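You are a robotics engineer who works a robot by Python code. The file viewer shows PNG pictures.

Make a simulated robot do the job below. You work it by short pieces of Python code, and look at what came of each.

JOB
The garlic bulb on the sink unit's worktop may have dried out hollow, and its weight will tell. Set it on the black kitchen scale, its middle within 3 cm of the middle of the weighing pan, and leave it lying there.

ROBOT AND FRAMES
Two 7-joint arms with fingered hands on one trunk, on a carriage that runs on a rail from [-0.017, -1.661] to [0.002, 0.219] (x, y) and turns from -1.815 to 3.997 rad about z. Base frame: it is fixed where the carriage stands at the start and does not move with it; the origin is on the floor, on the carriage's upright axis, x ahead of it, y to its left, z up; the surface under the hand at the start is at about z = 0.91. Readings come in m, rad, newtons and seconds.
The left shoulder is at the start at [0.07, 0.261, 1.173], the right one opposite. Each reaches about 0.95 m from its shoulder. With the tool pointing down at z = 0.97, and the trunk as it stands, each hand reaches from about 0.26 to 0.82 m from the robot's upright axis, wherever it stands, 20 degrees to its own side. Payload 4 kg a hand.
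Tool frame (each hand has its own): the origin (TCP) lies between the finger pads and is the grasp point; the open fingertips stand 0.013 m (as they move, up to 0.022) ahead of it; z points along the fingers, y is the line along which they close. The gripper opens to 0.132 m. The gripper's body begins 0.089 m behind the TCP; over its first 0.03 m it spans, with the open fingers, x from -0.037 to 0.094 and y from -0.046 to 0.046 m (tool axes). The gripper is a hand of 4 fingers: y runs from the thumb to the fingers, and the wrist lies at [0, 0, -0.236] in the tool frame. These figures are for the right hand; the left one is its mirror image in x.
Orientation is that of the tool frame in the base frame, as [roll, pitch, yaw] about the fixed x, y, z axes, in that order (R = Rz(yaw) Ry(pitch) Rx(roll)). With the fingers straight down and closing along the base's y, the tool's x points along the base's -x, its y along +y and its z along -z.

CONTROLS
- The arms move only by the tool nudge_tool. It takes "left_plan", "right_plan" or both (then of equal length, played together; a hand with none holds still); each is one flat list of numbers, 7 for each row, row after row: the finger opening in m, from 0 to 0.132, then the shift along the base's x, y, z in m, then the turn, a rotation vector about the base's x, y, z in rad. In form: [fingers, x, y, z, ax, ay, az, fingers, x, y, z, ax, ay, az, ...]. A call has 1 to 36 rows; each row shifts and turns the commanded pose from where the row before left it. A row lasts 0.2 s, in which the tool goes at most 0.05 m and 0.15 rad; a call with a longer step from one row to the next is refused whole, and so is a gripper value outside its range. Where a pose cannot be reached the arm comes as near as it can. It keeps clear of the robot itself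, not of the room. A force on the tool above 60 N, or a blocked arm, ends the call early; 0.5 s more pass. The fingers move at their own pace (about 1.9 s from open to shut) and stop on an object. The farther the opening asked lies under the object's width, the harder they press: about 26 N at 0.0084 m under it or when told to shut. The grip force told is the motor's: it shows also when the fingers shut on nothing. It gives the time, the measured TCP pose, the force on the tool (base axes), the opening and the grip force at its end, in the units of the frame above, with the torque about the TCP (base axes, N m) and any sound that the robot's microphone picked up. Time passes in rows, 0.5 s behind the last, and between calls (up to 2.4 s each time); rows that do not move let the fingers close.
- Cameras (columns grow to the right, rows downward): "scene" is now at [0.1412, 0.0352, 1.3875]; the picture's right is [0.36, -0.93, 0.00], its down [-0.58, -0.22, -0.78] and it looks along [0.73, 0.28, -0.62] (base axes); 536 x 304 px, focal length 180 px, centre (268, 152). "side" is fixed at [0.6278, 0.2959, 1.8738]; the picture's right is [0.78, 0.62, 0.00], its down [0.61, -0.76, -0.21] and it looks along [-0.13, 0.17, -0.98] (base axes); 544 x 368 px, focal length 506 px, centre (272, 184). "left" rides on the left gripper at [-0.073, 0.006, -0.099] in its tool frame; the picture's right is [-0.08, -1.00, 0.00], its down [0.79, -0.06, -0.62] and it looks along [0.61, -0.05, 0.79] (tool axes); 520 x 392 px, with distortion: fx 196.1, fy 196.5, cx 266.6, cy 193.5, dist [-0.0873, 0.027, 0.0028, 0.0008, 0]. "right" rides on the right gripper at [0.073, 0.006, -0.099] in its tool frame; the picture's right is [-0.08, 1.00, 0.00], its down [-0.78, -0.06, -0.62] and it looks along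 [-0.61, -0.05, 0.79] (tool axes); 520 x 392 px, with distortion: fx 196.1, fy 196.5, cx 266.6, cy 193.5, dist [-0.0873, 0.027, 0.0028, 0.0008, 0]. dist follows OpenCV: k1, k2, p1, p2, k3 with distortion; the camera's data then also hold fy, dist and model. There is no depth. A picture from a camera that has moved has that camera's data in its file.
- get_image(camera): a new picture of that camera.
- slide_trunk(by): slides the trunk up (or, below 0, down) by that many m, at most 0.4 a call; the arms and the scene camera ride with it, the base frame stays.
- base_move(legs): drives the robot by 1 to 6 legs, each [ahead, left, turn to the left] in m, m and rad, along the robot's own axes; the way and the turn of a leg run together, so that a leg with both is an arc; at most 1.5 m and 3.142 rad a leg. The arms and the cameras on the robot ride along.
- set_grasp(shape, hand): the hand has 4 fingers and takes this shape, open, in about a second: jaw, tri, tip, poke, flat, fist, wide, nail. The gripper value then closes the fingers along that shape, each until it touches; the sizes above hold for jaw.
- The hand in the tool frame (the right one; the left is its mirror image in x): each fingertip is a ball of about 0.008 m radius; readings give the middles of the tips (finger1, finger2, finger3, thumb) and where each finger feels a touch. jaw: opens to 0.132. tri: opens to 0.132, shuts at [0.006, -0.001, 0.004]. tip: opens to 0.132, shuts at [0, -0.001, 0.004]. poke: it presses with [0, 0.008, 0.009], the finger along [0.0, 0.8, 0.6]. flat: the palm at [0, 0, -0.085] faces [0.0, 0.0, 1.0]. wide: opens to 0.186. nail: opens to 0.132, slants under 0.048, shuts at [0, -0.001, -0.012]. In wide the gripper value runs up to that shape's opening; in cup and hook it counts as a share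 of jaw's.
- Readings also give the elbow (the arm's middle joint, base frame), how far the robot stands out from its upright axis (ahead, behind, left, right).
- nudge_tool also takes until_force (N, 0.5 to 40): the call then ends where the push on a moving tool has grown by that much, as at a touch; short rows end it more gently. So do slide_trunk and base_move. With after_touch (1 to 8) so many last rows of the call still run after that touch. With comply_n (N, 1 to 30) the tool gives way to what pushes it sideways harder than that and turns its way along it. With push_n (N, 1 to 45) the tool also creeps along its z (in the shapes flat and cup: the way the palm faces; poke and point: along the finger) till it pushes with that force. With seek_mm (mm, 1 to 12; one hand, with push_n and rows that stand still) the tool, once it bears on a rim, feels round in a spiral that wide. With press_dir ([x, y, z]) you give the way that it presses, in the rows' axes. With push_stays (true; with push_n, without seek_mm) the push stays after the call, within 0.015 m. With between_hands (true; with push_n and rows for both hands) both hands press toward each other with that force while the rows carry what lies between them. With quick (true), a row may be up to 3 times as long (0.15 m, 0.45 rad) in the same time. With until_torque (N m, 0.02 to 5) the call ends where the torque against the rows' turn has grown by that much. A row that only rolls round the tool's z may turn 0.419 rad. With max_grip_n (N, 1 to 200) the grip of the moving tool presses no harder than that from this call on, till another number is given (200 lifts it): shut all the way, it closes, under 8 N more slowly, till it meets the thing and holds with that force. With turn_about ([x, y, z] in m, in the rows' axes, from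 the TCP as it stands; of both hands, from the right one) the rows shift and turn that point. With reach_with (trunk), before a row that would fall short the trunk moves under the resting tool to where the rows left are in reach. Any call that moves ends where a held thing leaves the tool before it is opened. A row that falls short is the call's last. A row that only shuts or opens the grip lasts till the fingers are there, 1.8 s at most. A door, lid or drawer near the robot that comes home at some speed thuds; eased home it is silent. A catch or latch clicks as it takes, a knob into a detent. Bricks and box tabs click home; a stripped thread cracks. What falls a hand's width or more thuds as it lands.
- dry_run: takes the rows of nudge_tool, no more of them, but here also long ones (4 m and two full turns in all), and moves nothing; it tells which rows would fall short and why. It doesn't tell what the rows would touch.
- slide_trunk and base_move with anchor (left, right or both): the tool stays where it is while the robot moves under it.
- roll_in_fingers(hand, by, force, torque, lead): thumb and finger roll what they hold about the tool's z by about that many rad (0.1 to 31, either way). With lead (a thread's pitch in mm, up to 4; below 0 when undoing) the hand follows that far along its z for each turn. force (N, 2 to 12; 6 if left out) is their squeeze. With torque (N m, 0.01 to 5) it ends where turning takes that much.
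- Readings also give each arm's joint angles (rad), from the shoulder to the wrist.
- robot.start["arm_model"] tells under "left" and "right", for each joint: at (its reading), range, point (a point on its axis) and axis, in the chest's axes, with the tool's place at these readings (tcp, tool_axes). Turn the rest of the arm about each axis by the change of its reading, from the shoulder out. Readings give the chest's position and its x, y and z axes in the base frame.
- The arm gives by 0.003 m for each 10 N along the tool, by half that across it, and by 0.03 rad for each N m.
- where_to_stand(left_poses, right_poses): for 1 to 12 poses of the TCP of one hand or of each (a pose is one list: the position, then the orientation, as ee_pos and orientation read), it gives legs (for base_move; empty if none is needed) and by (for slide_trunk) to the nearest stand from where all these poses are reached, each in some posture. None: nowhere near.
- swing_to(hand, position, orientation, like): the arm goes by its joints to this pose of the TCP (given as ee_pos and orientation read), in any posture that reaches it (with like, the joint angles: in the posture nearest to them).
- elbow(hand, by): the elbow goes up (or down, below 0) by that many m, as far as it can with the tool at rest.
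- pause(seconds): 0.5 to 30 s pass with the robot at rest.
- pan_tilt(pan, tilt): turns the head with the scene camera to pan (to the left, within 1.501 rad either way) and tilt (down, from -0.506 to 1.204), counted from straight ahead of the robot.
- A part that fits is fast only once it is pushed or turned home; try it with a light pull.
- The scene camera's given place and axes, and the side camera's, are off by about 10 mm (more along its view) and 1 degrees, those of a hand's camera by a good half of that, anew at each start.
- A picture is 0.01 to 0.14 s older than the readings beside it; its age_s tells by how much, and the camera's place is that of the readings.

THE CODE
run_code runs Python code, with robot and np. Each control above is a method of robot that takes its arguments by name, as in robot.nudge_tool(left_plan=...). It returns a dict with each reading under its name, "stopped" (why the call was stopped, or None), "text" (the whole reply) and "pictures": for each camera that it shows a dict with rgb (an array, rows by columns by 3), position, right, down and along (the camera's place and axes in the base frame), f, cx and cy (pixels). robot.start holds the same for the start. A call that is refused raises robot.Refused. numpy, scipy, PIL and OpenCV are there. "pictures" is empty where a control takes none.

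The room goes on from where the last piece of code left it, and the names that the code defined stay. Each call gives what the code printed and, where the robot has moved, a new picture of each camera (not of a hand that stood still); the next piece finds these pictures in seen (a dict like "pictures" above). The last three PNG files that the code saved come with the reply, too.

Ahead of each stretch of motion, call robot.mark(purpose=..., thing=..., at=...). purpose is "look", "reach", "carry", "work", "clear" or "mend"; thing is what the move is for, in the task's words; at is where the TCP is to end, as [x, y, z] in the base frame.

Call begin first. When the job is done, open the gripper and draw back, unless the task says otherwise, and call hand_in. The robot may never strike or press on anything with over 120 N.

Request:
begin()

```text
The code runs in /workdir/runs/start0.
time: 0.0
left_ee_pos: [0.4075, 0.4672, 1.2197]
left_orientation: [-3.14, -0.001, 3.141]
left_ft_force: [0.4, 0.2, 0.3]
left_torque: [0.02, 0.01, 0.02]
left_grip_width: 0.1319
left_gripper_force: 0.0
left_shape: jaw
left_fingertips: [[-0.0231, 0.0746, 0.0053], [-0.0004, 0.0744, 0.0043], [0.0232, 0.0748, 0.0046], [0.0003, -0.076, 0.0042]]
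left_joint angles: [-0.005, 2.122, 0.283, 1.642, -0.988, 1.766, -1.36]
left_elbow: [0.1004, 0.574, 1.3752]
right_ee_pos: [0.5402, 0.1028, 1.1292]
right_orientation: [3.141, 0.0, 3.141]
right_ft_force: [-0.4, 0.5, -0.1]
right_torque: [-0.02, -0.01, 0.02]
right_grip_width: 0.1319
right_gripper_force: 0.0
right_shape: jaw
right_fingertips: [[0.0232, 0.0736, 0.0051], [-0.0003, 0.0742, 0.0054], [-0.0232, 0.0739, 0.0053], [0.0006, -0.0755, 0.0044]]
right_joint angles: [1.676, -0.108, -1.131, 1.396, 1.604, -2.011, -0.037]
right_elbow: [0.433, -0.1946, 1.2244]
trunk travel left (down, up): [-0.65, 0.29]
robot x, y, heading: [0.0036, -0.0019, 0.005]
stands out: [0.58, 0.219, 0.65, 1.872]
chest position: [-0.0011, -0.0, 1.1726]
chest axes: [[1.0, 0.0, 0.0], [0.0, 1.0, 0.0], [0.0, 0.0, 1.0]]
head pan, tilt: [0.368, 0.672]
at 0 s; pictures: scene, right, left, side
```

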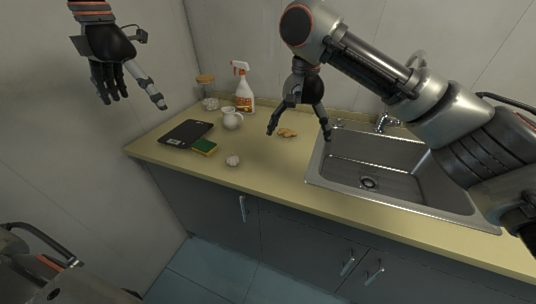

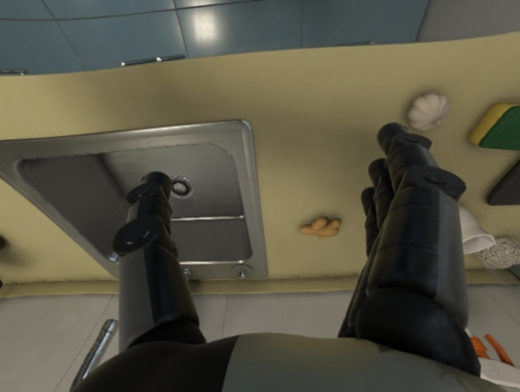

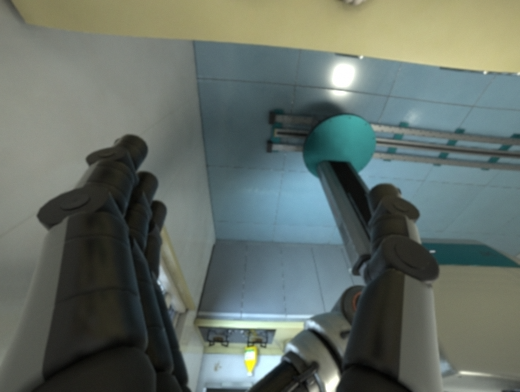

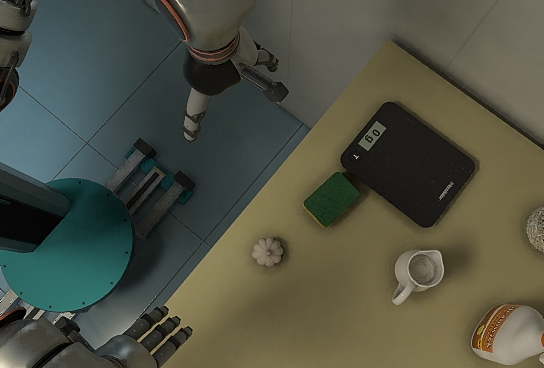

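```python
from PIL import Image
import cv2
P=robot.start['pictures']
for k,v in P.items():
    print(k,{a:(b if a!='rgb' else b.shape) for a,b in v.items()})
def up(pic,box,name,s=5):
    im=Image.fromarray(pic['rgb']).crop(box)
    im=im.resize((im.width*s,im.height*s),Image.BICUBIC); im.save(name)
up(P['side'],(230,80,490,320),'a.png',4)
up(P['scene'],(130,80,310,200),'b.png',6)
up(P['right'],(370,60,520,260),'c.png',5)
print({k:v for k,v in robot.start.items() if k not in('pictures','text')})
```

```text
scene {'position': array([0.1412, 0.0352, 1.3875]), 'right': array([ 0.3601, -0.9329,  0.    ]), 'down': array([-0.5813, -0.2244, -0.7822]), 'along': array([ 0.7297,  0.2817, -0.6231]), 'f': 180.2, 'cx': 268.0, 'cy': 152.0, 'age_s': 0.017, 'rgb': (304, 536, 3)}
right {'position': array([0.4673, 0.1079, 1.228 ]), 'right': array([ 0.0775,  0.997 , -0.    ]), 'down': array([ 0.7853, -0.061 ,  0.6161]), 'along': array([ 0.6143, -0.0477, -0.7877]), 'f': 196.1, 'cx': 266.6, 'cy': 193.5, 'fy': 196.5, 'dist': array([-0.0873,  0.027 ,  0.0028,  0.0008,  0.    ]), 'model': 'radial', 'age_s': 0.041, 'rgb': (392, 520, 3)}
left {'position': array([0.4796, 0.474 , 1.3189]), 'right': array([ 7.660e-02, -9.971e-01,  1.000e-04]), 'down': array([-0.7854, -0.0602,  0.6161]), 'along': array([-0.6143, -0.0472, -0.7876]), 'f': 196.1, 'cx': 266.6, 'cy': 193.5, 'fy': 196.5, 'dist': array([-0.0873,  0.027 ,  0.0028,  0.0008,  0.    ]), 'model': 'radial', 'age_s': 0.022, 'rgb': (392, 520, 3)}
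side {'position': array([0.6278, 0.2959, 1.8738]), 'right': array([0.7812, 0.6243, 0.    ]), 'down': array([ 0.61  , -0.7633, -0.2128]), 'along': array([-0.1328,  0.1663, -0.9771]), 'f': 505.5, 'cx': 272.0, 'cy': 184.0, 'age_s': 0.119, 'rgb': (368, 544, 3)}
{'stopped': None, 'time': 0.0, 'left_ee_pos': [0.4075, 0.4672, 1.2197], 'left_orientation': [-3.14, -0.001, 3.141], 'left_ft_force': [0.4, 0.2, 0.3], 'left_torque': [0.02, 0.01, 0.02], 'left_grip_width': 0.1319, 'left_gripper_force': 0.0, 'left_shape': 'jaw', 'left_fingertips': [[-0.0231, 0.0746, 0.0053], [-0.0004, 0.0744, 0.0043], [0.0232, 0.0748, 0.0046], [0.0003, -0.076, 0.0042]], 'left_joint angles': [-0.005, 2.122, 0.283, 1.642, -0.988, 1.766, -1.36], 'left_elbow': [0.1004, 0.574, 1.3752], 'right_ee_pos': [0.5402, 0.1028, 1.1292], 'right_orientation': [3.141, 0.0, 3.141], 'right_ft_force': [-0.4, 0.5, -0.1], 'right_torque': [-0.02, -0.01, 0.02], 'right_grip_width': 0.1319, 'right_gripper_force': 0.0, 'right_shape': 'jaw', 'right_fingertips': [[0.0232, 0.0736, 0.0051], [-0.0003, 0.0742, 0.0054], [-0.0232, 0.0739, 0.0053], [0.0006, -0.0755, 0.0044]], 'right_joint angles': [1.676, -0.108, -1.131, 1.396, 1.604, -2.011, -0.037], 'right_elbow': [0.433, -0.1946, 1.2244], 'trunk travel left (down, up)': [-0.65, 0.29], 'robot x, y, heading': [0.0036, -0.0019, 0.005], 'stands out': [0.58, 0.219, 0.65, 1.872], 'chest position': [-0.0011, -0.0, 1.1726], 'chest axes': [[1.0, 0.0, 0.0], [0.0, 1.0, 0.0], [0.0, 0.0, 1.0]], 'head pan, tilt': [0.368, 0.672], 'arm_model': {'left': {'at': [-0.00489, 2.12232, 0.28222, 1.64253, -0.98768, 1.7661, -1.35926], 'range': [[-1.15192, 2.96706], [-0.40143, 2.56563], [-2.56563, 2.56563], [0.03491, 2.51327], [-2.86234, 2.86234], [-2.00713, 2.00713], [-3.00197, 3.00197]], 'point': [[0.07, 0.1879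, 0.0], [0.07, 0.261, 0.0], [0.0703, 0.3562, 0.0586], [0.1011, 0.5738, 0.2025], [0.2047, 0.5782, 0.24], [0.4065, 0.4685, 0.2837], [0.4065, 0.4684, 0.2287]], 'axis': [[0.0, -1.0, 0.0], [1.0, 0.0, -0.005], [-0.0026, -0.8517, -0.524], [0.2745, 0.5033, -0.8194], [-0.9589, 0.2066, -0.1943], [0.2108, 0.9775, -0.001], [-0.0001, 0.001, 1.0]], 'slides': [False, False, False, False, False, False, False], 'tcp': [0.4066, 0.4683, 0.0474], 'tool_axes': [[-1.0, 0.0009, -0.0001], [0.0009, 1.0, -0.001], [0.0001, -0.001, -1.0]]}, 'right': {'at': [1.67534, -0.10786, -1.1308, 1.39557, 1.60396, -2.0101, -0.03665], 'range': [[-1.15192, 2.96706], [-0.40143, 2.56563], [-2.56563, 2.56563], [0.03491, 2.51327], [-2.86234, 2.86234], [-2.00713, 2.00713], [-3.00197, 3.00197]], 'point': [[0.07, -0.1879, 0.0], [0.07, -0.261, 0.0], [0.1805, -0.249, 0.0116], [0.434, -0.1927, 0.0516], [0.4688, -0.0987, 0.0975], [0.5409, 0.1021, 0.1931], [0.5409, 0.1021, 0.1381]], 'axis': [[0.0, -1.0, 0.0], [0.1044, 0.0, -0.9945], [0.9888, 0.1077, 0.1038], [-0.0488, -0.4235, 0.9046], [0.0332, 0.9045, 0.4253], [0.9993, -0.0367, 0.0002], [0.0002, 0.0, -1.0]], 'slides': [False, False, False, False, False, False, False], 'tcp': [0.541, 0.1021, -0.0433], 'tool_axes': [[-1.0, 0.0, -0.0002], [0.0, 1.0, 0.0], [0.0002, 0.0, -1.0]]}}}
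at 0 s; pictures: a.png, b.png, c.png
```

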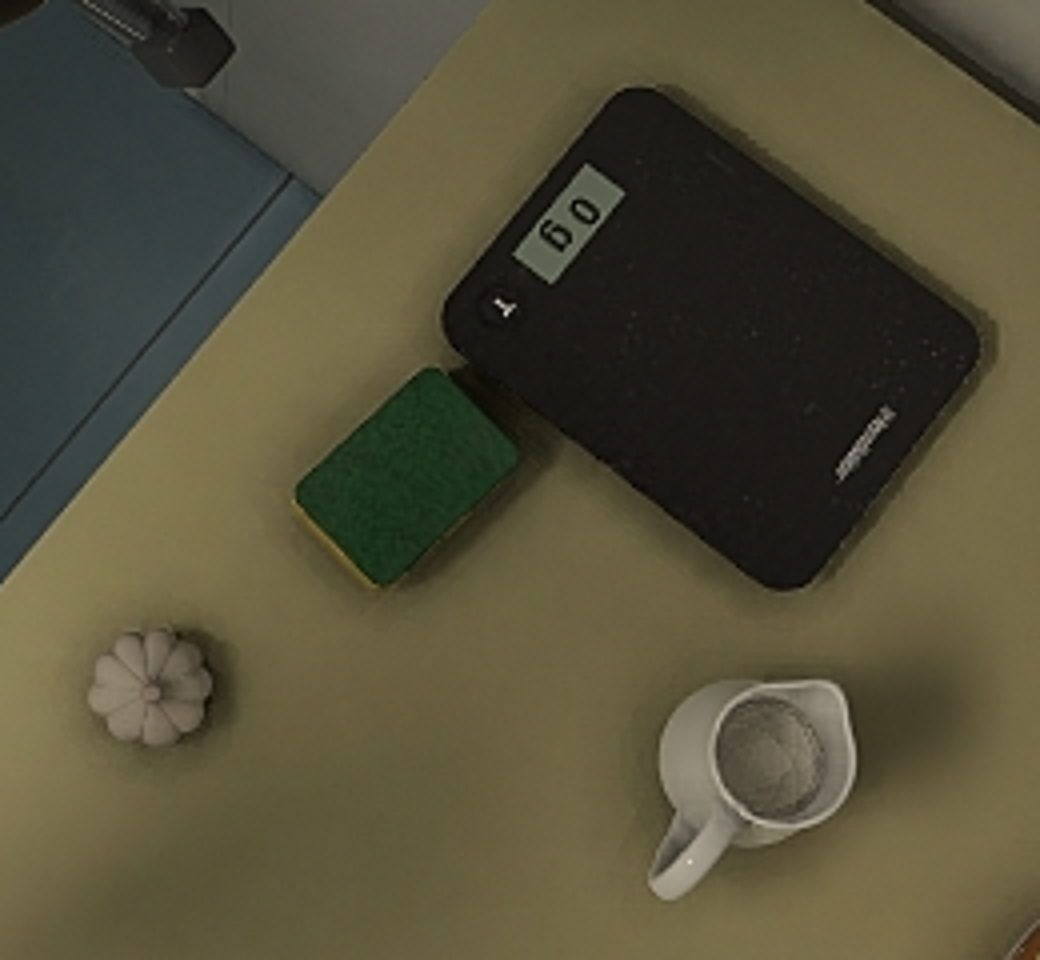

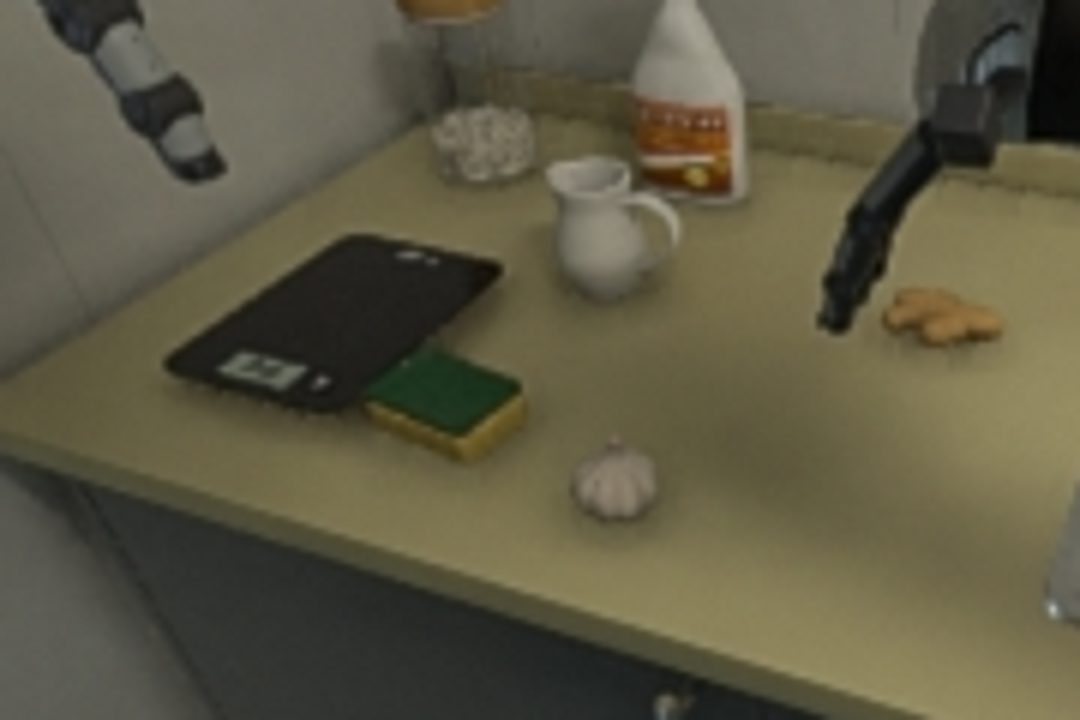

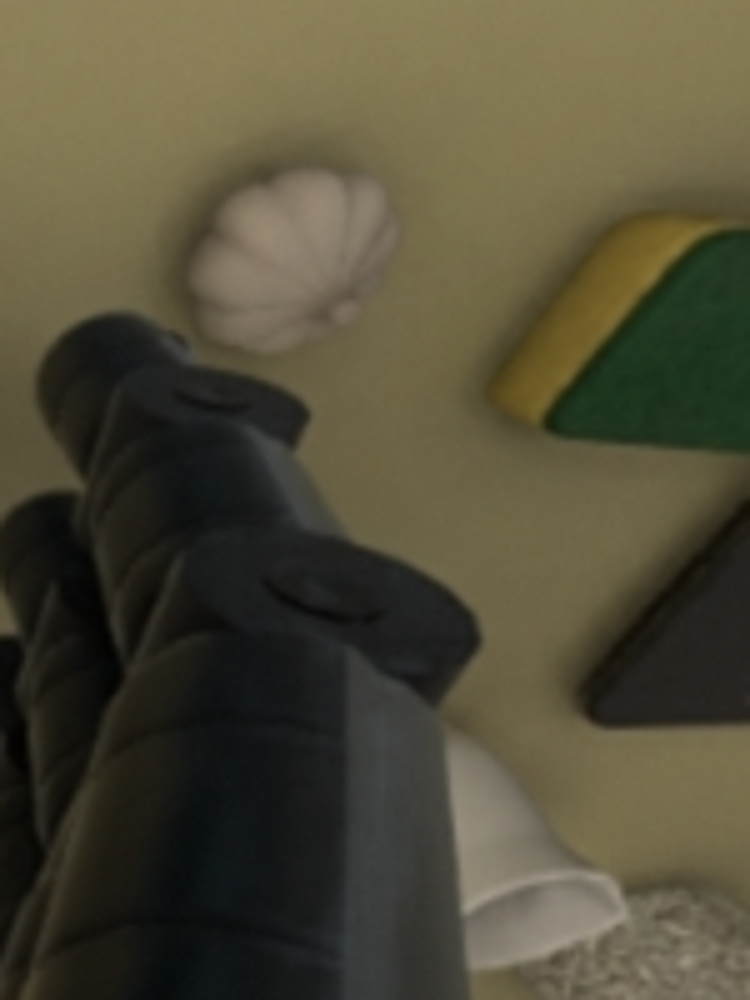

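```python
def ray(p,u,v):
    if 'dist' in p:
        K=np.array([[p['f'],0,p['cx']],[0,p['fy'],p['cy']],[0,0,1]])
        x,y=cv2.undistortPointsIter(np.array([[[u,v]]],float),K,np.array(p['dist'],float),None,None,(3,100,1e-9))[0,0]
    else:
        x,y=(u-p['cx'])/p['f'],(v-p['cy'])/p['f']
    d=np.array(p['along'])+x*np.array(p['right'])+y*np.array(p['down'])
    return np.array(p['position']),d/np.linalg.norm(d)
def onz(p,u,v,z):
    o,d=ray(p,u,v); return o+d*(z-o[2])/d[2]
def tri(obs):
    A=np.zeros((3,3));b=np.zeros(3)
    rs=[ray(*o) for o in obs]
    for o,d in rs:
        M=np.eye(3)-np.outer(d,d);A+=M;b+=M@o
    X=np.linalg.solve(A,b)
    return X.round(4),[round(float(np.linalg.norm(np.cross(X-o,d))),4) for o,d in rs]
def proj(p,X):
    d=np.array(X)-p['position']; c=np.array([d@p['right'],d@p['down'],d@p['along']])
    if 'dist' in p:
        K=np.array([[p['f'],0,p['cx']],[0,p['fy'],p['cy']],[0,0,1]])
        return cv2.projectPoints(c[None],np.zeros(3),np.zeros(3),K,np.array(p['dist'],float))[0][0,0]
    return np.array([p['cx']+p['f']*c[0]/c[2],p['cy']+p['f']*c[1]/c[2]])
S=lambda x,y:(P['side'],230+x/4,80+y/4)
C=lambda x,y:(P['scene'],130+x/6,80+y/6)
R=lambda x,y:(P['right'],370+x/5,60+y/5)
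print('stem',tri([S(152,692),C(616,440),R(345,313)]))
print('body',tri([S(151,688),C(616,484),R(293,261)]))
print('T',tri([S(503,307),C(320,383)]))
print('disp',tri([S(569,224),C(263,370)]))
print('logo',tri([S(865,443),C(417,257)]))
print('sponge top c1',tri([S(380,588),C(525,388),R(545,430)]))
print('sponge top c2',tri([S(293,497),C(462,434),R(720,230)]))
print('scale c',tri([S(790,590),C(503,266),R(590,722)]))
for z in (.91,.93):
    print(z,[onz(*S(*q),z).round(3) for q in [(151,688),(635,70),(995,340),(788,605),(428,325),(712,337),(88,688),(213,688),(151,628),(151,747)]])
    print(z,[onz(*C(*q),z).round(3) for q in [(616,484),(350,228),(515,263),(330,415),(150,365)]])
    print(z,onz(*R(293,261),z))
im=P['side']['rgb'][90:240,330:490].astype(float)
im=np.clip(im*4,0,255).astype(np.uint8)
Image.fromarray(im).resize((960,900),Image.BICUBIC).save('a.png')
```

```text
stem (array([0.5743, 0.3456, 0.964 ]), [0.0037, 0.0056, 0.0082])
body (array([0.5699, 0.3487, 0.9316]), [0.0046, 0.0054, 0.0088])
T (array([0.5928, 0.5978, 0.9351]), [0.0004, 0.0004])
disp (array([0.5933, 0.6518, 0.9324]), [0.001, 0.001])
logo (array([0.7673, 0.6505, 0.9346]), [0.0016, 0.0016])
sponge top c1 (array([0.6258, 0.4508, 0.9416]), [0.0032, 0.0054, 0.0078])
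sponge top c2 (array([0.5663, 0.4592, 0.943 ]), [0.005, 0.0052, 0.0093])
scale c (array([0.7772, 0.5734, 0.9292]), [0.0024, 0.0067, 0.0086])
0.91 [array([0.573, 0.352, 0.91 ]), array([0.57 , 0.748, 0.91 ]), array([0.791, 0.744, 0.91 ]), array([0.786, 0.573, 0.91 ]), array([0.568, 0.576, 0.91 ]), array([0.681, 0.658, 0.91 ]), array([0.55 , 0.333, 0.91 ]), array([0.596, 0.37 , 0.91 ]), array([0.555, 0.374, 0.91 ]), array([0.59, 0.33, 0.91])]
0.91 [array([0.597, 0.363, 0.91 ]), array([0.824, 0.775, 0.91 ]), array([0.824, 0.595, 0.91 ]), array([0.589, 0.594, 0.91 ]), array([0.59 , 0.767, 0.91 ])]
0.91 [0.5675362  0.36421419 0.91      ]
0.93 [array([0.574, 0.351, 0.93 ]), array([0.571, 0.738, 0.93 ]), array([0.787, 0.734, 0.93 ]), array([0.783, 0.567, 0.93 ]), array([0.569, 0.57 , 0.93 ]), array([0.68 , 0.651, 0.93 ]), array([0.551, 0.332, 0.93 ]), array([0.596, 0.369, 0.93 ]), array([0.557, 0.372, 0.93 ]), array([0.591, 0.33 , 0.93 ])]
0.93 [array([0.578, 0.349, 0.93 ]), array([0.796, 0.744, 0.93 ]), array([0.796, 0.571, 0.93 ]), array([0.57 , 0.571, 0.93 ]), array([0.571, 0.736, 0.93 ])]
0.93 [0.56123203 0.3480938  0.93      ]
at 0 s; pictures: a.png
```

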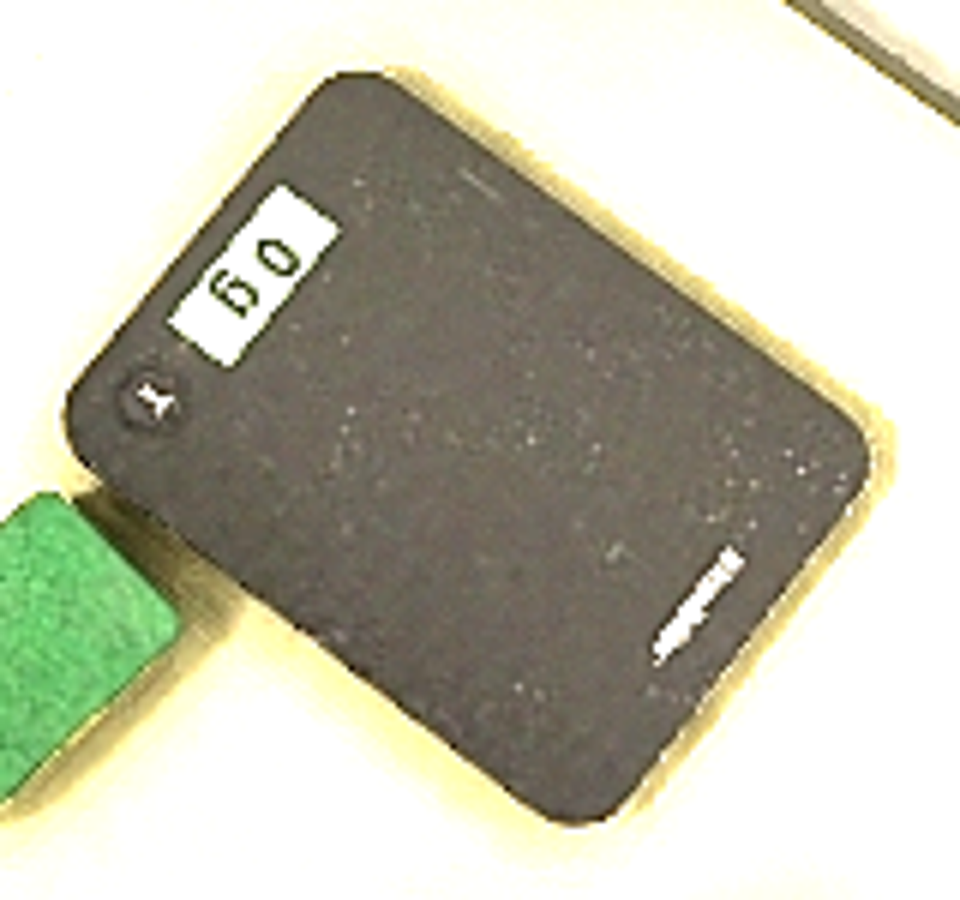

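```python
from scipy.spatial.transform import Rotation as Ro
print('corner',onz(P['side'],391,39,.91),'wall edge',onz(P['side'],543,146,.91),'jug',onz(*S(745,760),.96), onz(*S(670,890),.97))
def Rt(yaw,tilt):
    # fingers down, leaning outward by tilt, about the closing axis
    return Ro.from_euler('z',yaw,degrees=True)*Ro.from_euler('y',-tilt,degrees=True)*Ro.from_euler('xyz',[np.pi,0,np.pi])
p0=np.array(robot.start['left_ee_pos']);R0=Ro.from_euler('xyz',robot.start['left_orientation'])
def rows(p,Rr,wps):
    out=[]
    for g,q,Q in wps:
        out+=[g,*(np.array(q)-p),*(Q*Rr.inv()).as_rotvec()];p=np.array(q);Rr=Q
    return [float(x) for x in out]
for t in (0,8,12,16):
    pl=rows(p0,R0,[(.09,[.57,.349,1.03],Rt(10,t)),(.09,[.57,.349,.94],Rt(10,t)),(.09,[.57,.349,1.03],Rt(10,t)),(.09,[.69,.652,1.02],Rt(30,t)),(.09,[.69,.652,.96],Rt(30,t)),(.09,[.67,.64,1.08],Rt(30,t))])
    print(t,Rt(10,t).as_matrix()[:,2],robot.dry_run(left_plan=pl)['text'])
```

```text
corner [0.49747176 0.8558518  0.91      ] wall edge [0.86862182 0.85583542 0.91      ] jug [0.80266183 0.48941947 0.96      ] [0.80745803 0.42118466 0.97      ]
0 [-2.12657685e-17  1.20604166e-16 -1.00000000e+00] left hand would fall short: row 4, 5, 6 (row 4: joint 1, 2 at its end (1 is at the shoulder); short by 0.044 m and 0.052 rad; the last pose is in reach with the trunk moved by 0.05 m; with reach_with the robot looks for a place from which the rows are in reach)
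left fingertips at the last pose, as now bent (base frame): [[0.652, 0.717, 1.075], [0.632, 0.705, 1.075], [0.612, 0.694, 1.075], [0.707, 0.575, 1.076]]
8 [ 0.13705875  0.02416716 -0.99026807] left hand would fall short: row 4, 5 (row 4: joint 1 at its end (1 is at the shoulder); short by 0.006 m and 0.0 rad; another posture of the arm reaches the last pose; with reach_with the robot looks for a place from which the rows are in reach)
left fingertips at the last pose, as now bent (base frame): [[0.652, 0.717, 1.079], [0.633, 0.706, 1.075], [0.613, 0.694, 1.072], [0.708, 0.576, 1.076]]
12 [ 0.20475305  0.03610349 -0.9781476 ] every row is in reach
left fingertips at the last pose, as now bent (base frame): [[0.652, 0.717, 1.08], [0.633, 0.706, 1.075], [0.613, 0.694, 1.071], [0.708, 0.576, 1.076]]
16 [ 0.27144981  0.04786392 -0.9612617 ] every row is in reach
left fingertips at the last pose, as now bent (base frame): [[0.652, 0.717, 1.082], [0.633, 0.706, 1.076], [0.614, 0.695, 1.069], [0.708, 0.576, 1.076]]
at 0 s; pictures: scene, side
```

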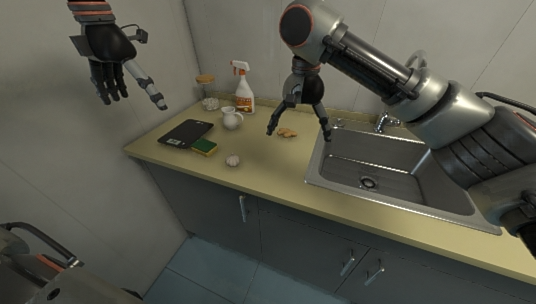

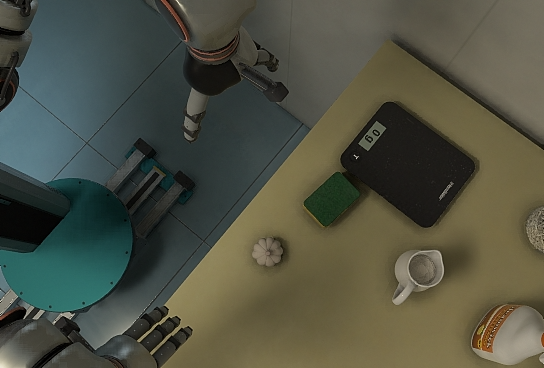

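```python
from scipy.spatial.transform import Slerp
from scipy.interpolate import BPoly
def path(ctrl,Ra,Rb,ga,gb,n):
    ctrl=np.array(ctrl,float);B=BPoly(ctrl[:,None,:],[0,1]);sl=Slerp([0,1],Ro.concatenate([Ra,Rb]))
    w=[]
    for i in range(1,n+1):
        t=i/n; s=0.35*t+0.65*(3*t*t-2*t**3); s=min(s,1)
        w.append((ga+(gb-ga)*s,B(s),sl(s)))
    pl=rows(ctrl[0],Ra,w)
    a=np.array(pl).reshape(-1,7); print('max step',np.linalg.norm(a[:,1:4],axis=1).max().round(4),np.linalg.norm(a[:,4:],axis=1).max().round(3))
    return pl
Rg=Rt(10,13)
pre=np.array([.555,.346,1.005])
pl=path([p0,[.53,.35,1.13],pre],p0 is None or R0,Rg,.13,.095,10)
robot.mark(purpose='reach',thing='garlic bulb',at=pre.tolist())
r=robot.nudge_tool(left_plan=pl)
print(r['text'])
```

```text
max step 0.0394 0.038
time: 2.5
left_ee_pos: [0.5531, 0.346, 1.0063]
left_orientation: [3.141, 0.227, -2.967]
left_ft_force: [-0.1, 0.5, -0.2]
left_torque: [-0.02, -0.05, -0.01]
left_grip_width: 0.0956
left_gripper_force: 0.0
left_shape: jaw
left_fingertips: [[-0.023, 0.0557, 0.0052], [0.0003, 0.0545, 0.005], [0.0221, 0.0551, 0.0049], [-0.0001, -0.0568, 0.0042]]
left_joint angles: [-0.623, 2.384, 0.38, 1.796, -1.148, 0.922, -0.815]
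left_elbow: [0.2564, 0.5107, 1.3833]
right_ee_pos: [0.5404, 0.1028, 1.1291]
right_orientation: [3.141, 0.0, 3.141]
right_ft_force: [0.3, -0.8, -0.8]
right_torque: [0.03, 0.01, 0.01]
right_grip_width: 0.1319
right_gripper_force: 0.1
right_shape: jaw
right_fingertips: [[0.0232, 0.0736, 0.0051], [-0.0003, 0.0742, 0.0054], [-0.0232, 0.0739, 0.0053], [0.0006, -0.0755, 0.0044]]
right_joint angles: [1.674, -0.108, -1.131, 1.396, 1.604, -2.009, -0.037]
right_elbow: [0.4324, -0.1941, 1.2266]
left joints allow a turn about the tool's z of: [2.269, -3.84]
trunk travel left (down, up): [-0.65, 0.29]
robot x, y, heading: [0.0036, -0.0019, 0.005]
stands out: [0.623, 0.219, 0.592, 1.872]
chest position: [-0.0007, -0.0002, 1.1731]
chest axes: [[1.0, 0.0, -0.0001], [0.0, 1.0, 0.0], [0.0001, 0.0, 1.0]]
head pan, tilt: [0.368, 0.672]
at 3 s; pictures: scene, left, side
```

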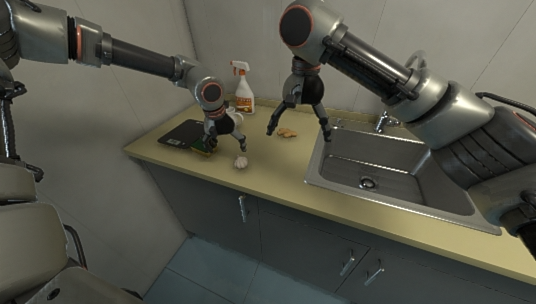

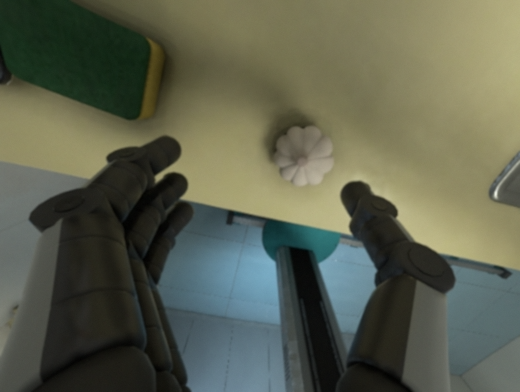

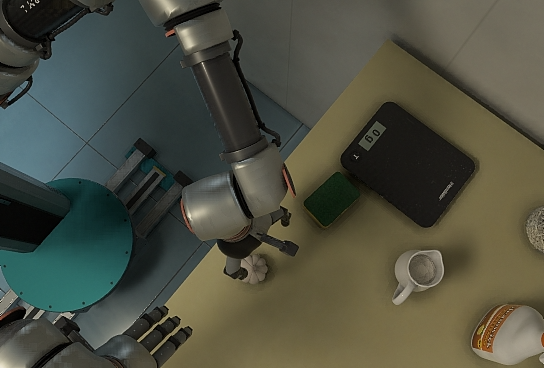

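```python
Q=dict(seen)
N={c:robot.get_image(camera=c)['pictures'][c] for c in ('left','scene','side')}
print({a:b for a,b in N['left'].items() if a!='rgb'})
def pair(a,b,box,name,s):
    ims=[Image.fromarray(x['rgb']).crop(box) for x in (a,b)]
    w,h=ims[0].size;o=Image.new('RGB',(2*w*s,h*s))
    for i,m in enumerate(ims):o.paste(m.resize((w*s,h*s),Image.BICUBIC),(i*w*s,0))
    o.save(name)
pair(Q['left'],N['left'],(255,105,355,205),'a.png',6)
pair(P['scene'],N['scene'],(210,130,270,190),'b.png',10)
pair(P['side'],N['side'],(225,225,300,300),'c.png',8)
```

```text
{'position': array([0.6015, 0.3603, 1.1201]), 'right': array([ 0.247 , -0.9689,  0.0153]), 'down': array([-0.8799, -0.2176,  0.4223]), 'along': array([-0.4059, -0.1178, -0.9063]), 'f': 196.1, 'cx': 266.6, 'cy': 193.5, 'fy': 196.5, 'dist': array([-0.0873,  0.027 ,  0.0028,  0.0008,  0.    ]), 'model': 'radial', 'age_s': 0.03}
at 4 s; pictures: a.png, b.png, c.png
```

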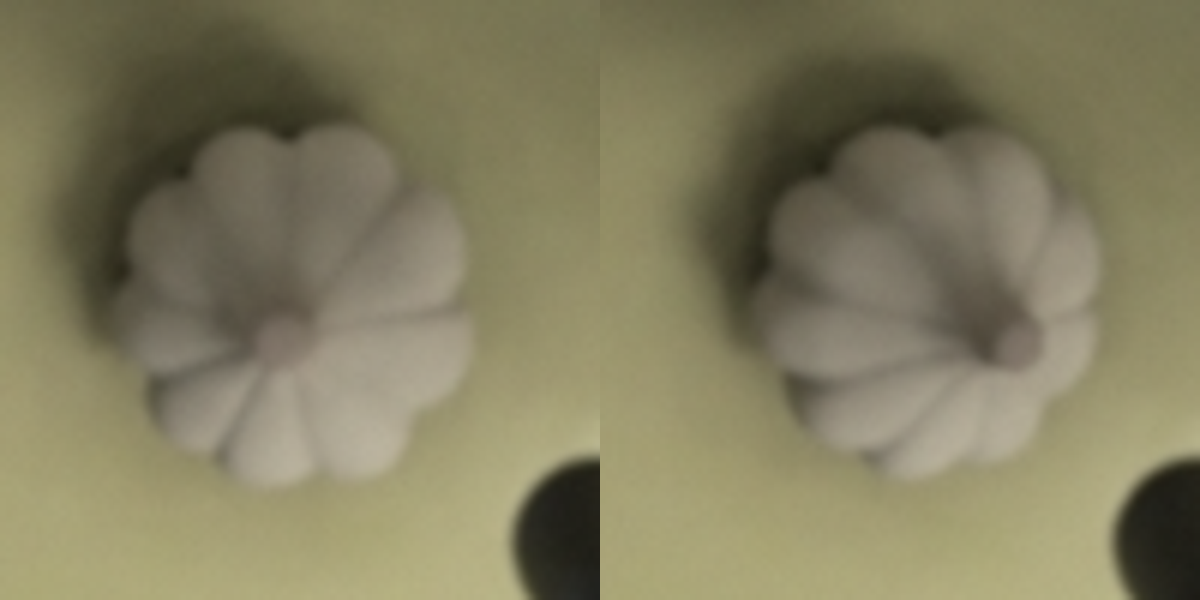

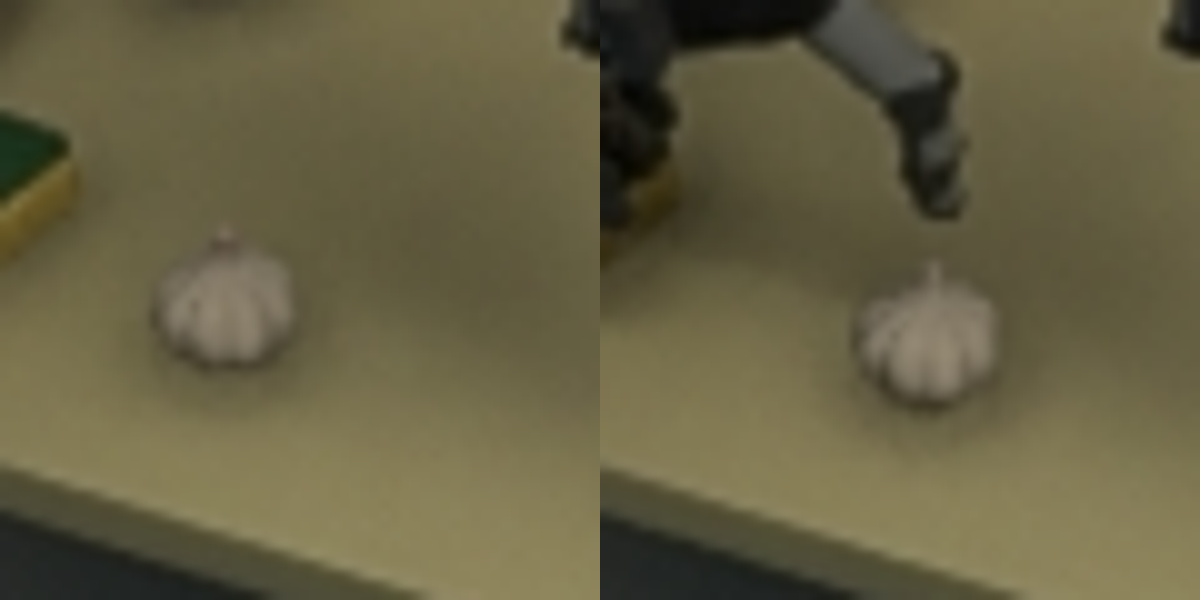

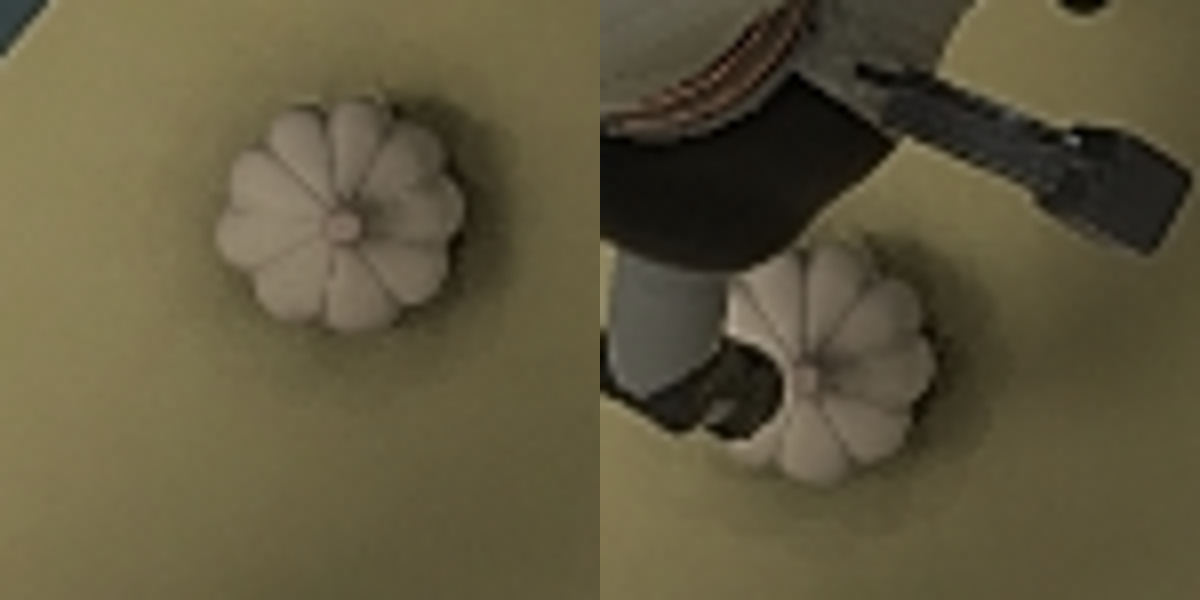

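```python
L1=robot.get_image(camera='left')['pictures']['left']
N={c:robot.get_image(camera=c)['pictures'][c] for c in ('scene','side','right','left')}
pair(L1,N['left'],(255,105,355,205),'a.png',6)
pair(P['scene'],N['scene'],(210,130,270,190),'b.png',10)
pair(P['side'],N['side'],(225,225,300,300),'c.png',8)
```

```text
at 4 s; pictures: a.png, b.png, c.png
```

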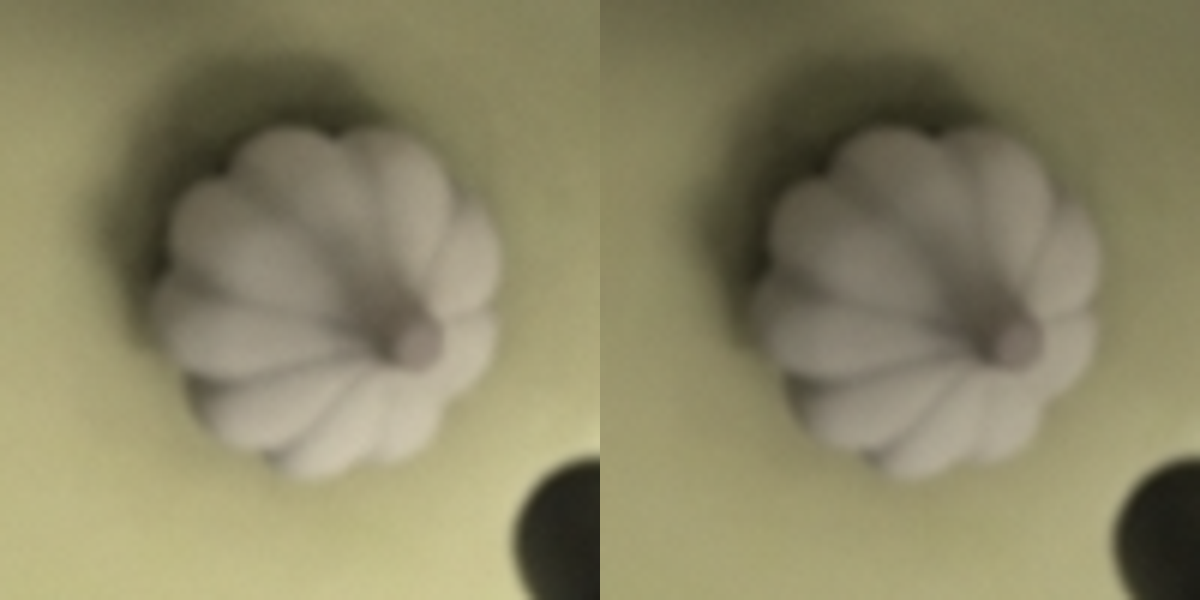

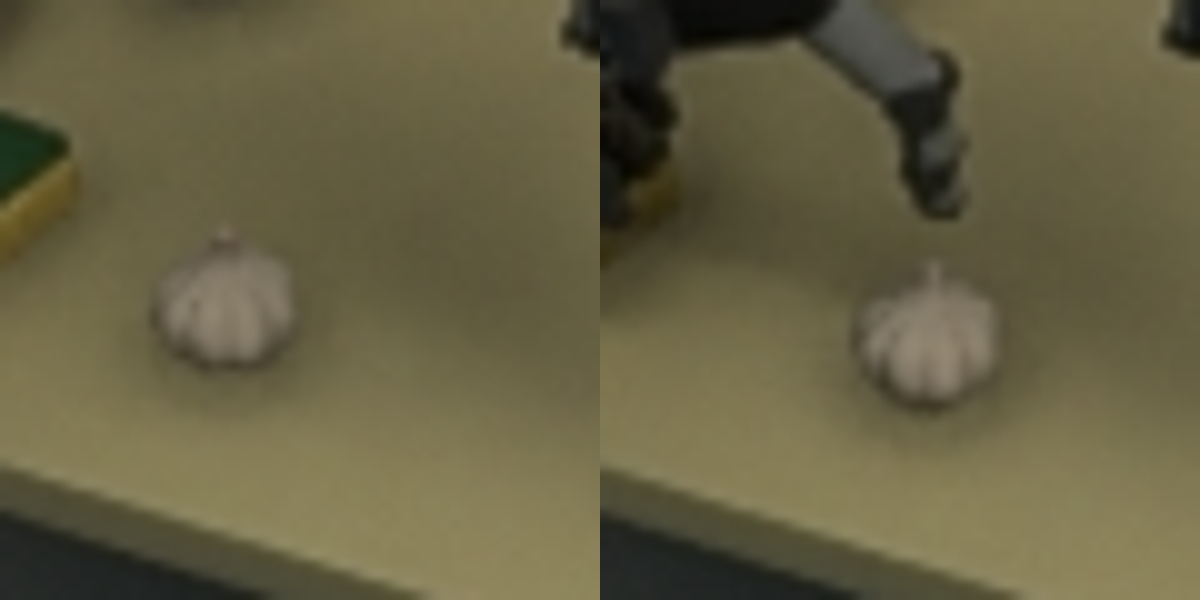

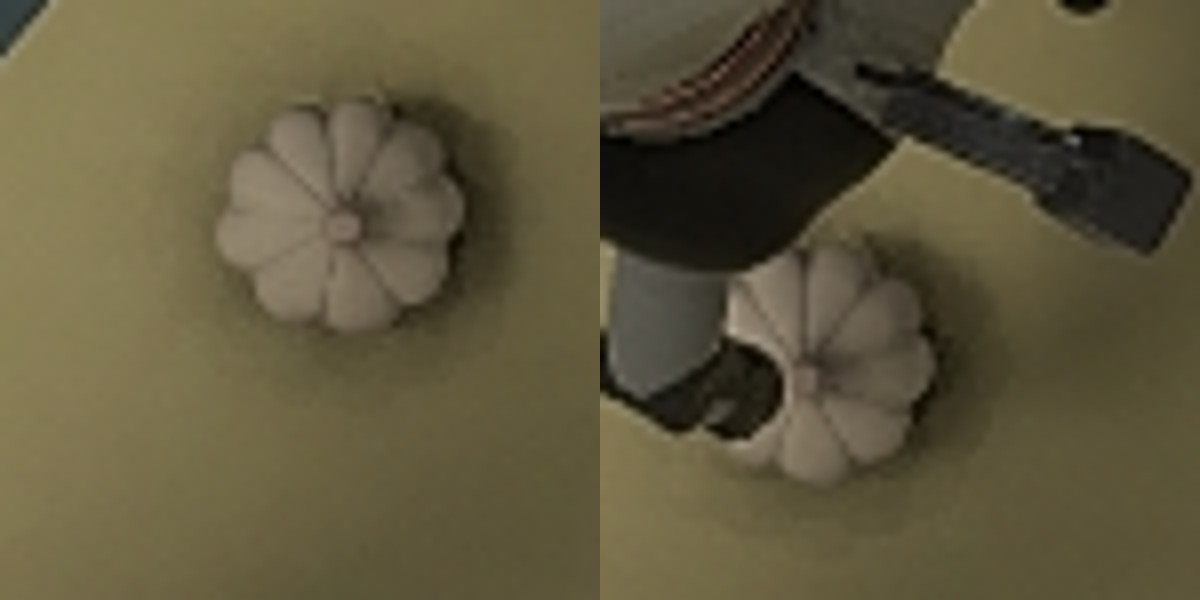

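```python
Lf=lambda x,y:(N['left'],255+x/6-.5,105+y/6-.5)
C2=lambda x,y:(N['scene'],210+x/10,130+y/10)
S2=lambda x,y:(N['side'],225+x/8,225+y/8)
print('stem',tri([Lf(416,343),C2(334,265),S2(204,380)]),tri([Lf(416,343),C2(334,265)]))
print('body',tri([Lf(328,298),C2(328,340),S2(212,363)]))
for z in (.925,.93,.935):
    print(z,onz(*Lf(328,298),z),onz(*S2(212,363),z),onz(*C2(328,340),z),np.linalg.norm(onz(*Lf(152,310),z)-onz(*Lf(502,285),z)))
print(onz(*Lf(416,343),.964))
# check hand camera against fingertips
Rl=Ro.from_euler('xyz',r['left_orientation']);pl_=np.array(r['left_ee_pos'])
im=N['left']['rgb'].copy();im=cv2.resize(im,None,fx=3,fy=3,interpolation=cv2.INTER_CUBIC)
for t in r['left_fingertips']:
    X=pl_+Rl.apply(t);u=proj(N['left'],X);print(X,u);cv2.circle(im,tuple(int(x*3+1) for x in u),38,(255,0,0),1)
Image.fromarray(im[250:850,300:1300]).save('a.png')
Image.fromarray(N['right']['rgb']).resize((1040,784)).save('b.png')
```

```text
stem (array([0.5743, 0.3009, 0.9685]), [0.003, 0.0029, 0.0008]) (array([0.5738, 0.3006, 0.9687]), [0.0029, 0.0029])
body (array([0.571 , 0.3049, 0.9337]), [0.0028, 0.0027, 0.0012])
0.925 [0.56714544 0.30387375 0.925     ] [0.57139432 0.30578325 0.925     ] [0.58089196 0.30776488 0.925     ] 0.059708756874728805
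0.93 [0.56802588 0.30531983 0.93      ] [0.57169157 0.30573117 0.93      ] [0.57614782 0.30482332 0.93      ] 0.05817854783129653
0.935 [0.56890631 0.30676592 0.935     ] [0.57198882 0.30567909 0.935     ] [0.57140368 0.30188176 0.935     ] 0.05664833878786416
[0.57114409 0.30119337 0.964     ]
[0.56663843 0.404951   1.00644184] [175.04175218 147.36412653]
[0.54444561 0.3998178  1.00139223] [183.73998077 180.5360417 ]
[0.52340132 0.39671503 0.9965838 ] [188.29998747 205.5944644 ]
[0.5640004  0.2902484  1.00219745] [350.82331386 191.30099523]
at 4 s; pictures: a.png, b.png
```

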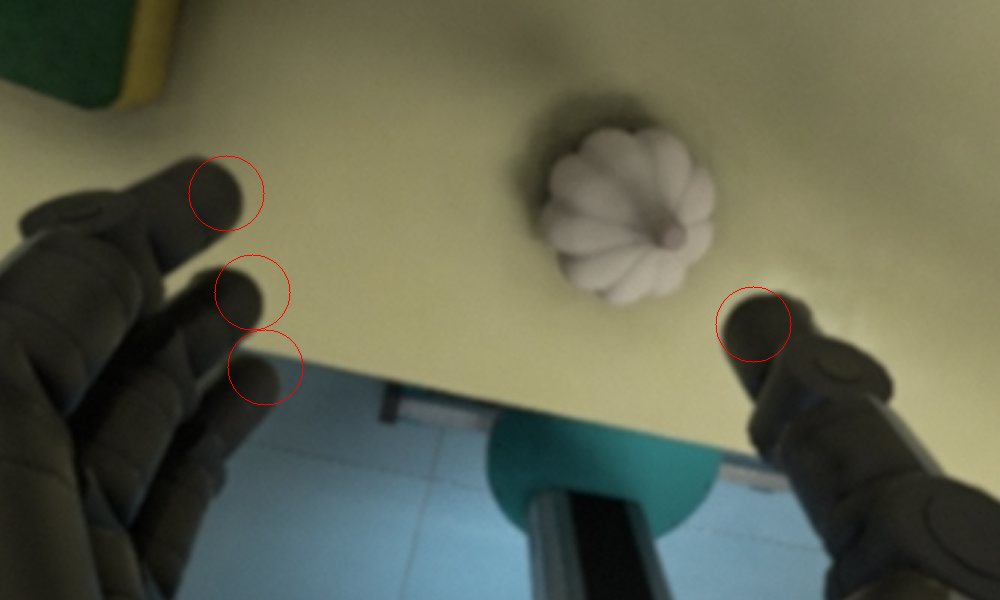

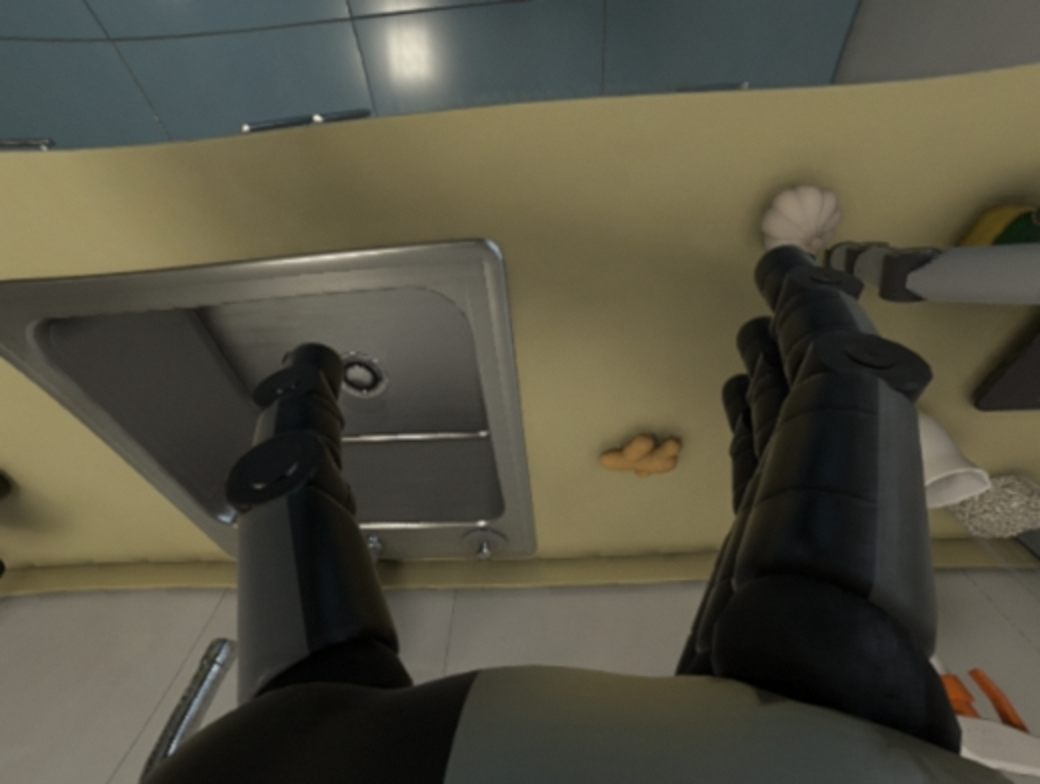

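```python
gp=np.array([.569,.304,.937])
pl=path([pre,[.556,.302,1.002],[.559,.302,.99],gp],Rg,Rg,.095,.09,8)
robot.mark(purpose='reach',thing='garlic bulb',at=gp.tolist())
r=robot.nudge_tool(left_plan=pl)
print(r['text'])
```

```text
max step 0.0154 0.0
time: 5.9
left_ee_pos: [0.5694, 0.3054, 0.939]
left_orientation: [3.14, 0.229, -2.967]
left_ft_force: [-0.4, -0.4, 0.1]
left_torque: [-0.02, 0.0, -0.02]
left_grip_width: 0.0898
left_gripper_force: 0.0
left_shape: jaw
left_fingertips: [[-0.0227, 0.053, 0.0045], [0.0003, 0.0534, 0.0053], [0.0226, 0.0533, 0.0053], [-0.0003, -0.0538, 0.0042]]
left_joint angles: [-0.864, 2.433, 0.532, 1.765, -1.3, 0.869, -0.634]
left_elbow: [0.3127, 0.4928, 1.3435]
right_ee_pos: [0.5405, 0.1026, 1.1291]
right_orientation: [3.141, 0.0, 3.141]
right_ft_force: [0.4, -0.4, -0.1]
right_torque: [0.0, 0.01, 0.01]
right_grip_width: 0.1319
right_gripper_force: 0.2
right_shape: jaw
right_fingertips: [[0.0232, 0.0736, 0.0051], [-0.0003, 0.0742, 0.0054], [-0.0232, 0.0739, 0.0053], [0.0006, -0.0755, 0.0044]]
right_joint angles: [1.676, -0.108, -1.131, 1.396, 1.604, -2.011, -0.037]
right_elbow: [0.4342, -0.1953, 1.2228]
left joints allow a turn about the tool's z of: [2.443, -3.665]
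trunk travel left (down, up): [-0.65, 0.29]
robot x, y, heading: [0.0036, -0.0019, 0.005]
stands out: [0.638, 0.218, 0.575, 1.872]
chest position: [0.0001, -0.001, 1.173]
chest axes: [[1.0, 0.0, -0.0002], [0.0, 1.0, 0.0001], [0.0002, -0.0001, 1.0]]
head pan, tilt: [0.368, 0.672]
at 6 s; pictures: scene, left, side
```

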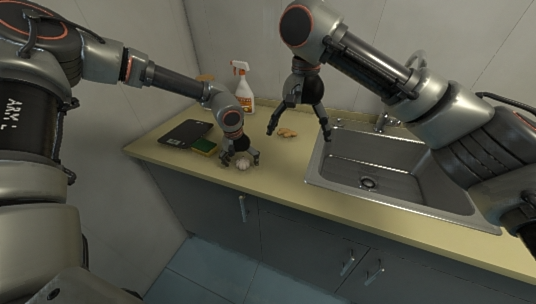

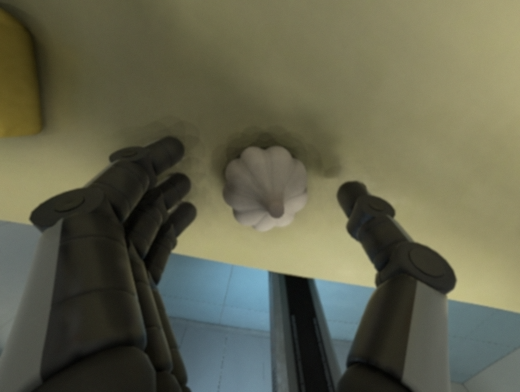

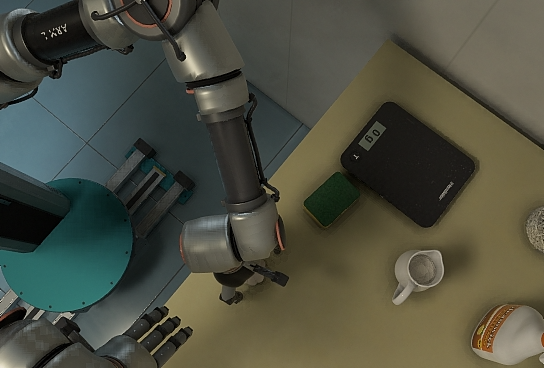

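```python
G=seen['left']
print('body',tri([Lf(328,298),(G,265.5,187.5)]))
print('stem',tri([Lf(416,343),(G,276.5,211)]))
o,d=ray(G,265.5,187.5);a=ray(G,223,187.5)[1];b=ray(G,308,187.5)[1]
print(o+d*.029/np.sin(np.arccos(a@b)/2))
Rl=Ro.from_euler('xyz',r['left_orientation']);pl_=np.array(r['left_ee_pos'])
for t in r['left_fingertips']: print(pl_+Rl.apply(t))
up(G,(150,110,390,270),'a.png',4)
up(seen['scene'],(205,125,280,185),'b.png',10)
```

```text
body (array([0.5685, 0.3062, 0.9331]), [0.0001, 0.0001])
stem (array([0.5715, 0.3018, 0.9665]), [0.0003, 0.0003])
[0.56550671 0.30526819 0.92593058]
[0.58295071 0.36161558 0.93985268]
[0.56100068 0.35815131 0.9338531 ]
[0.53963042 0.3542803  0.92879076]
[0.57999006 0.2526443  0.9348943 ]
at 6 s; pictures: a.png, b.png
```

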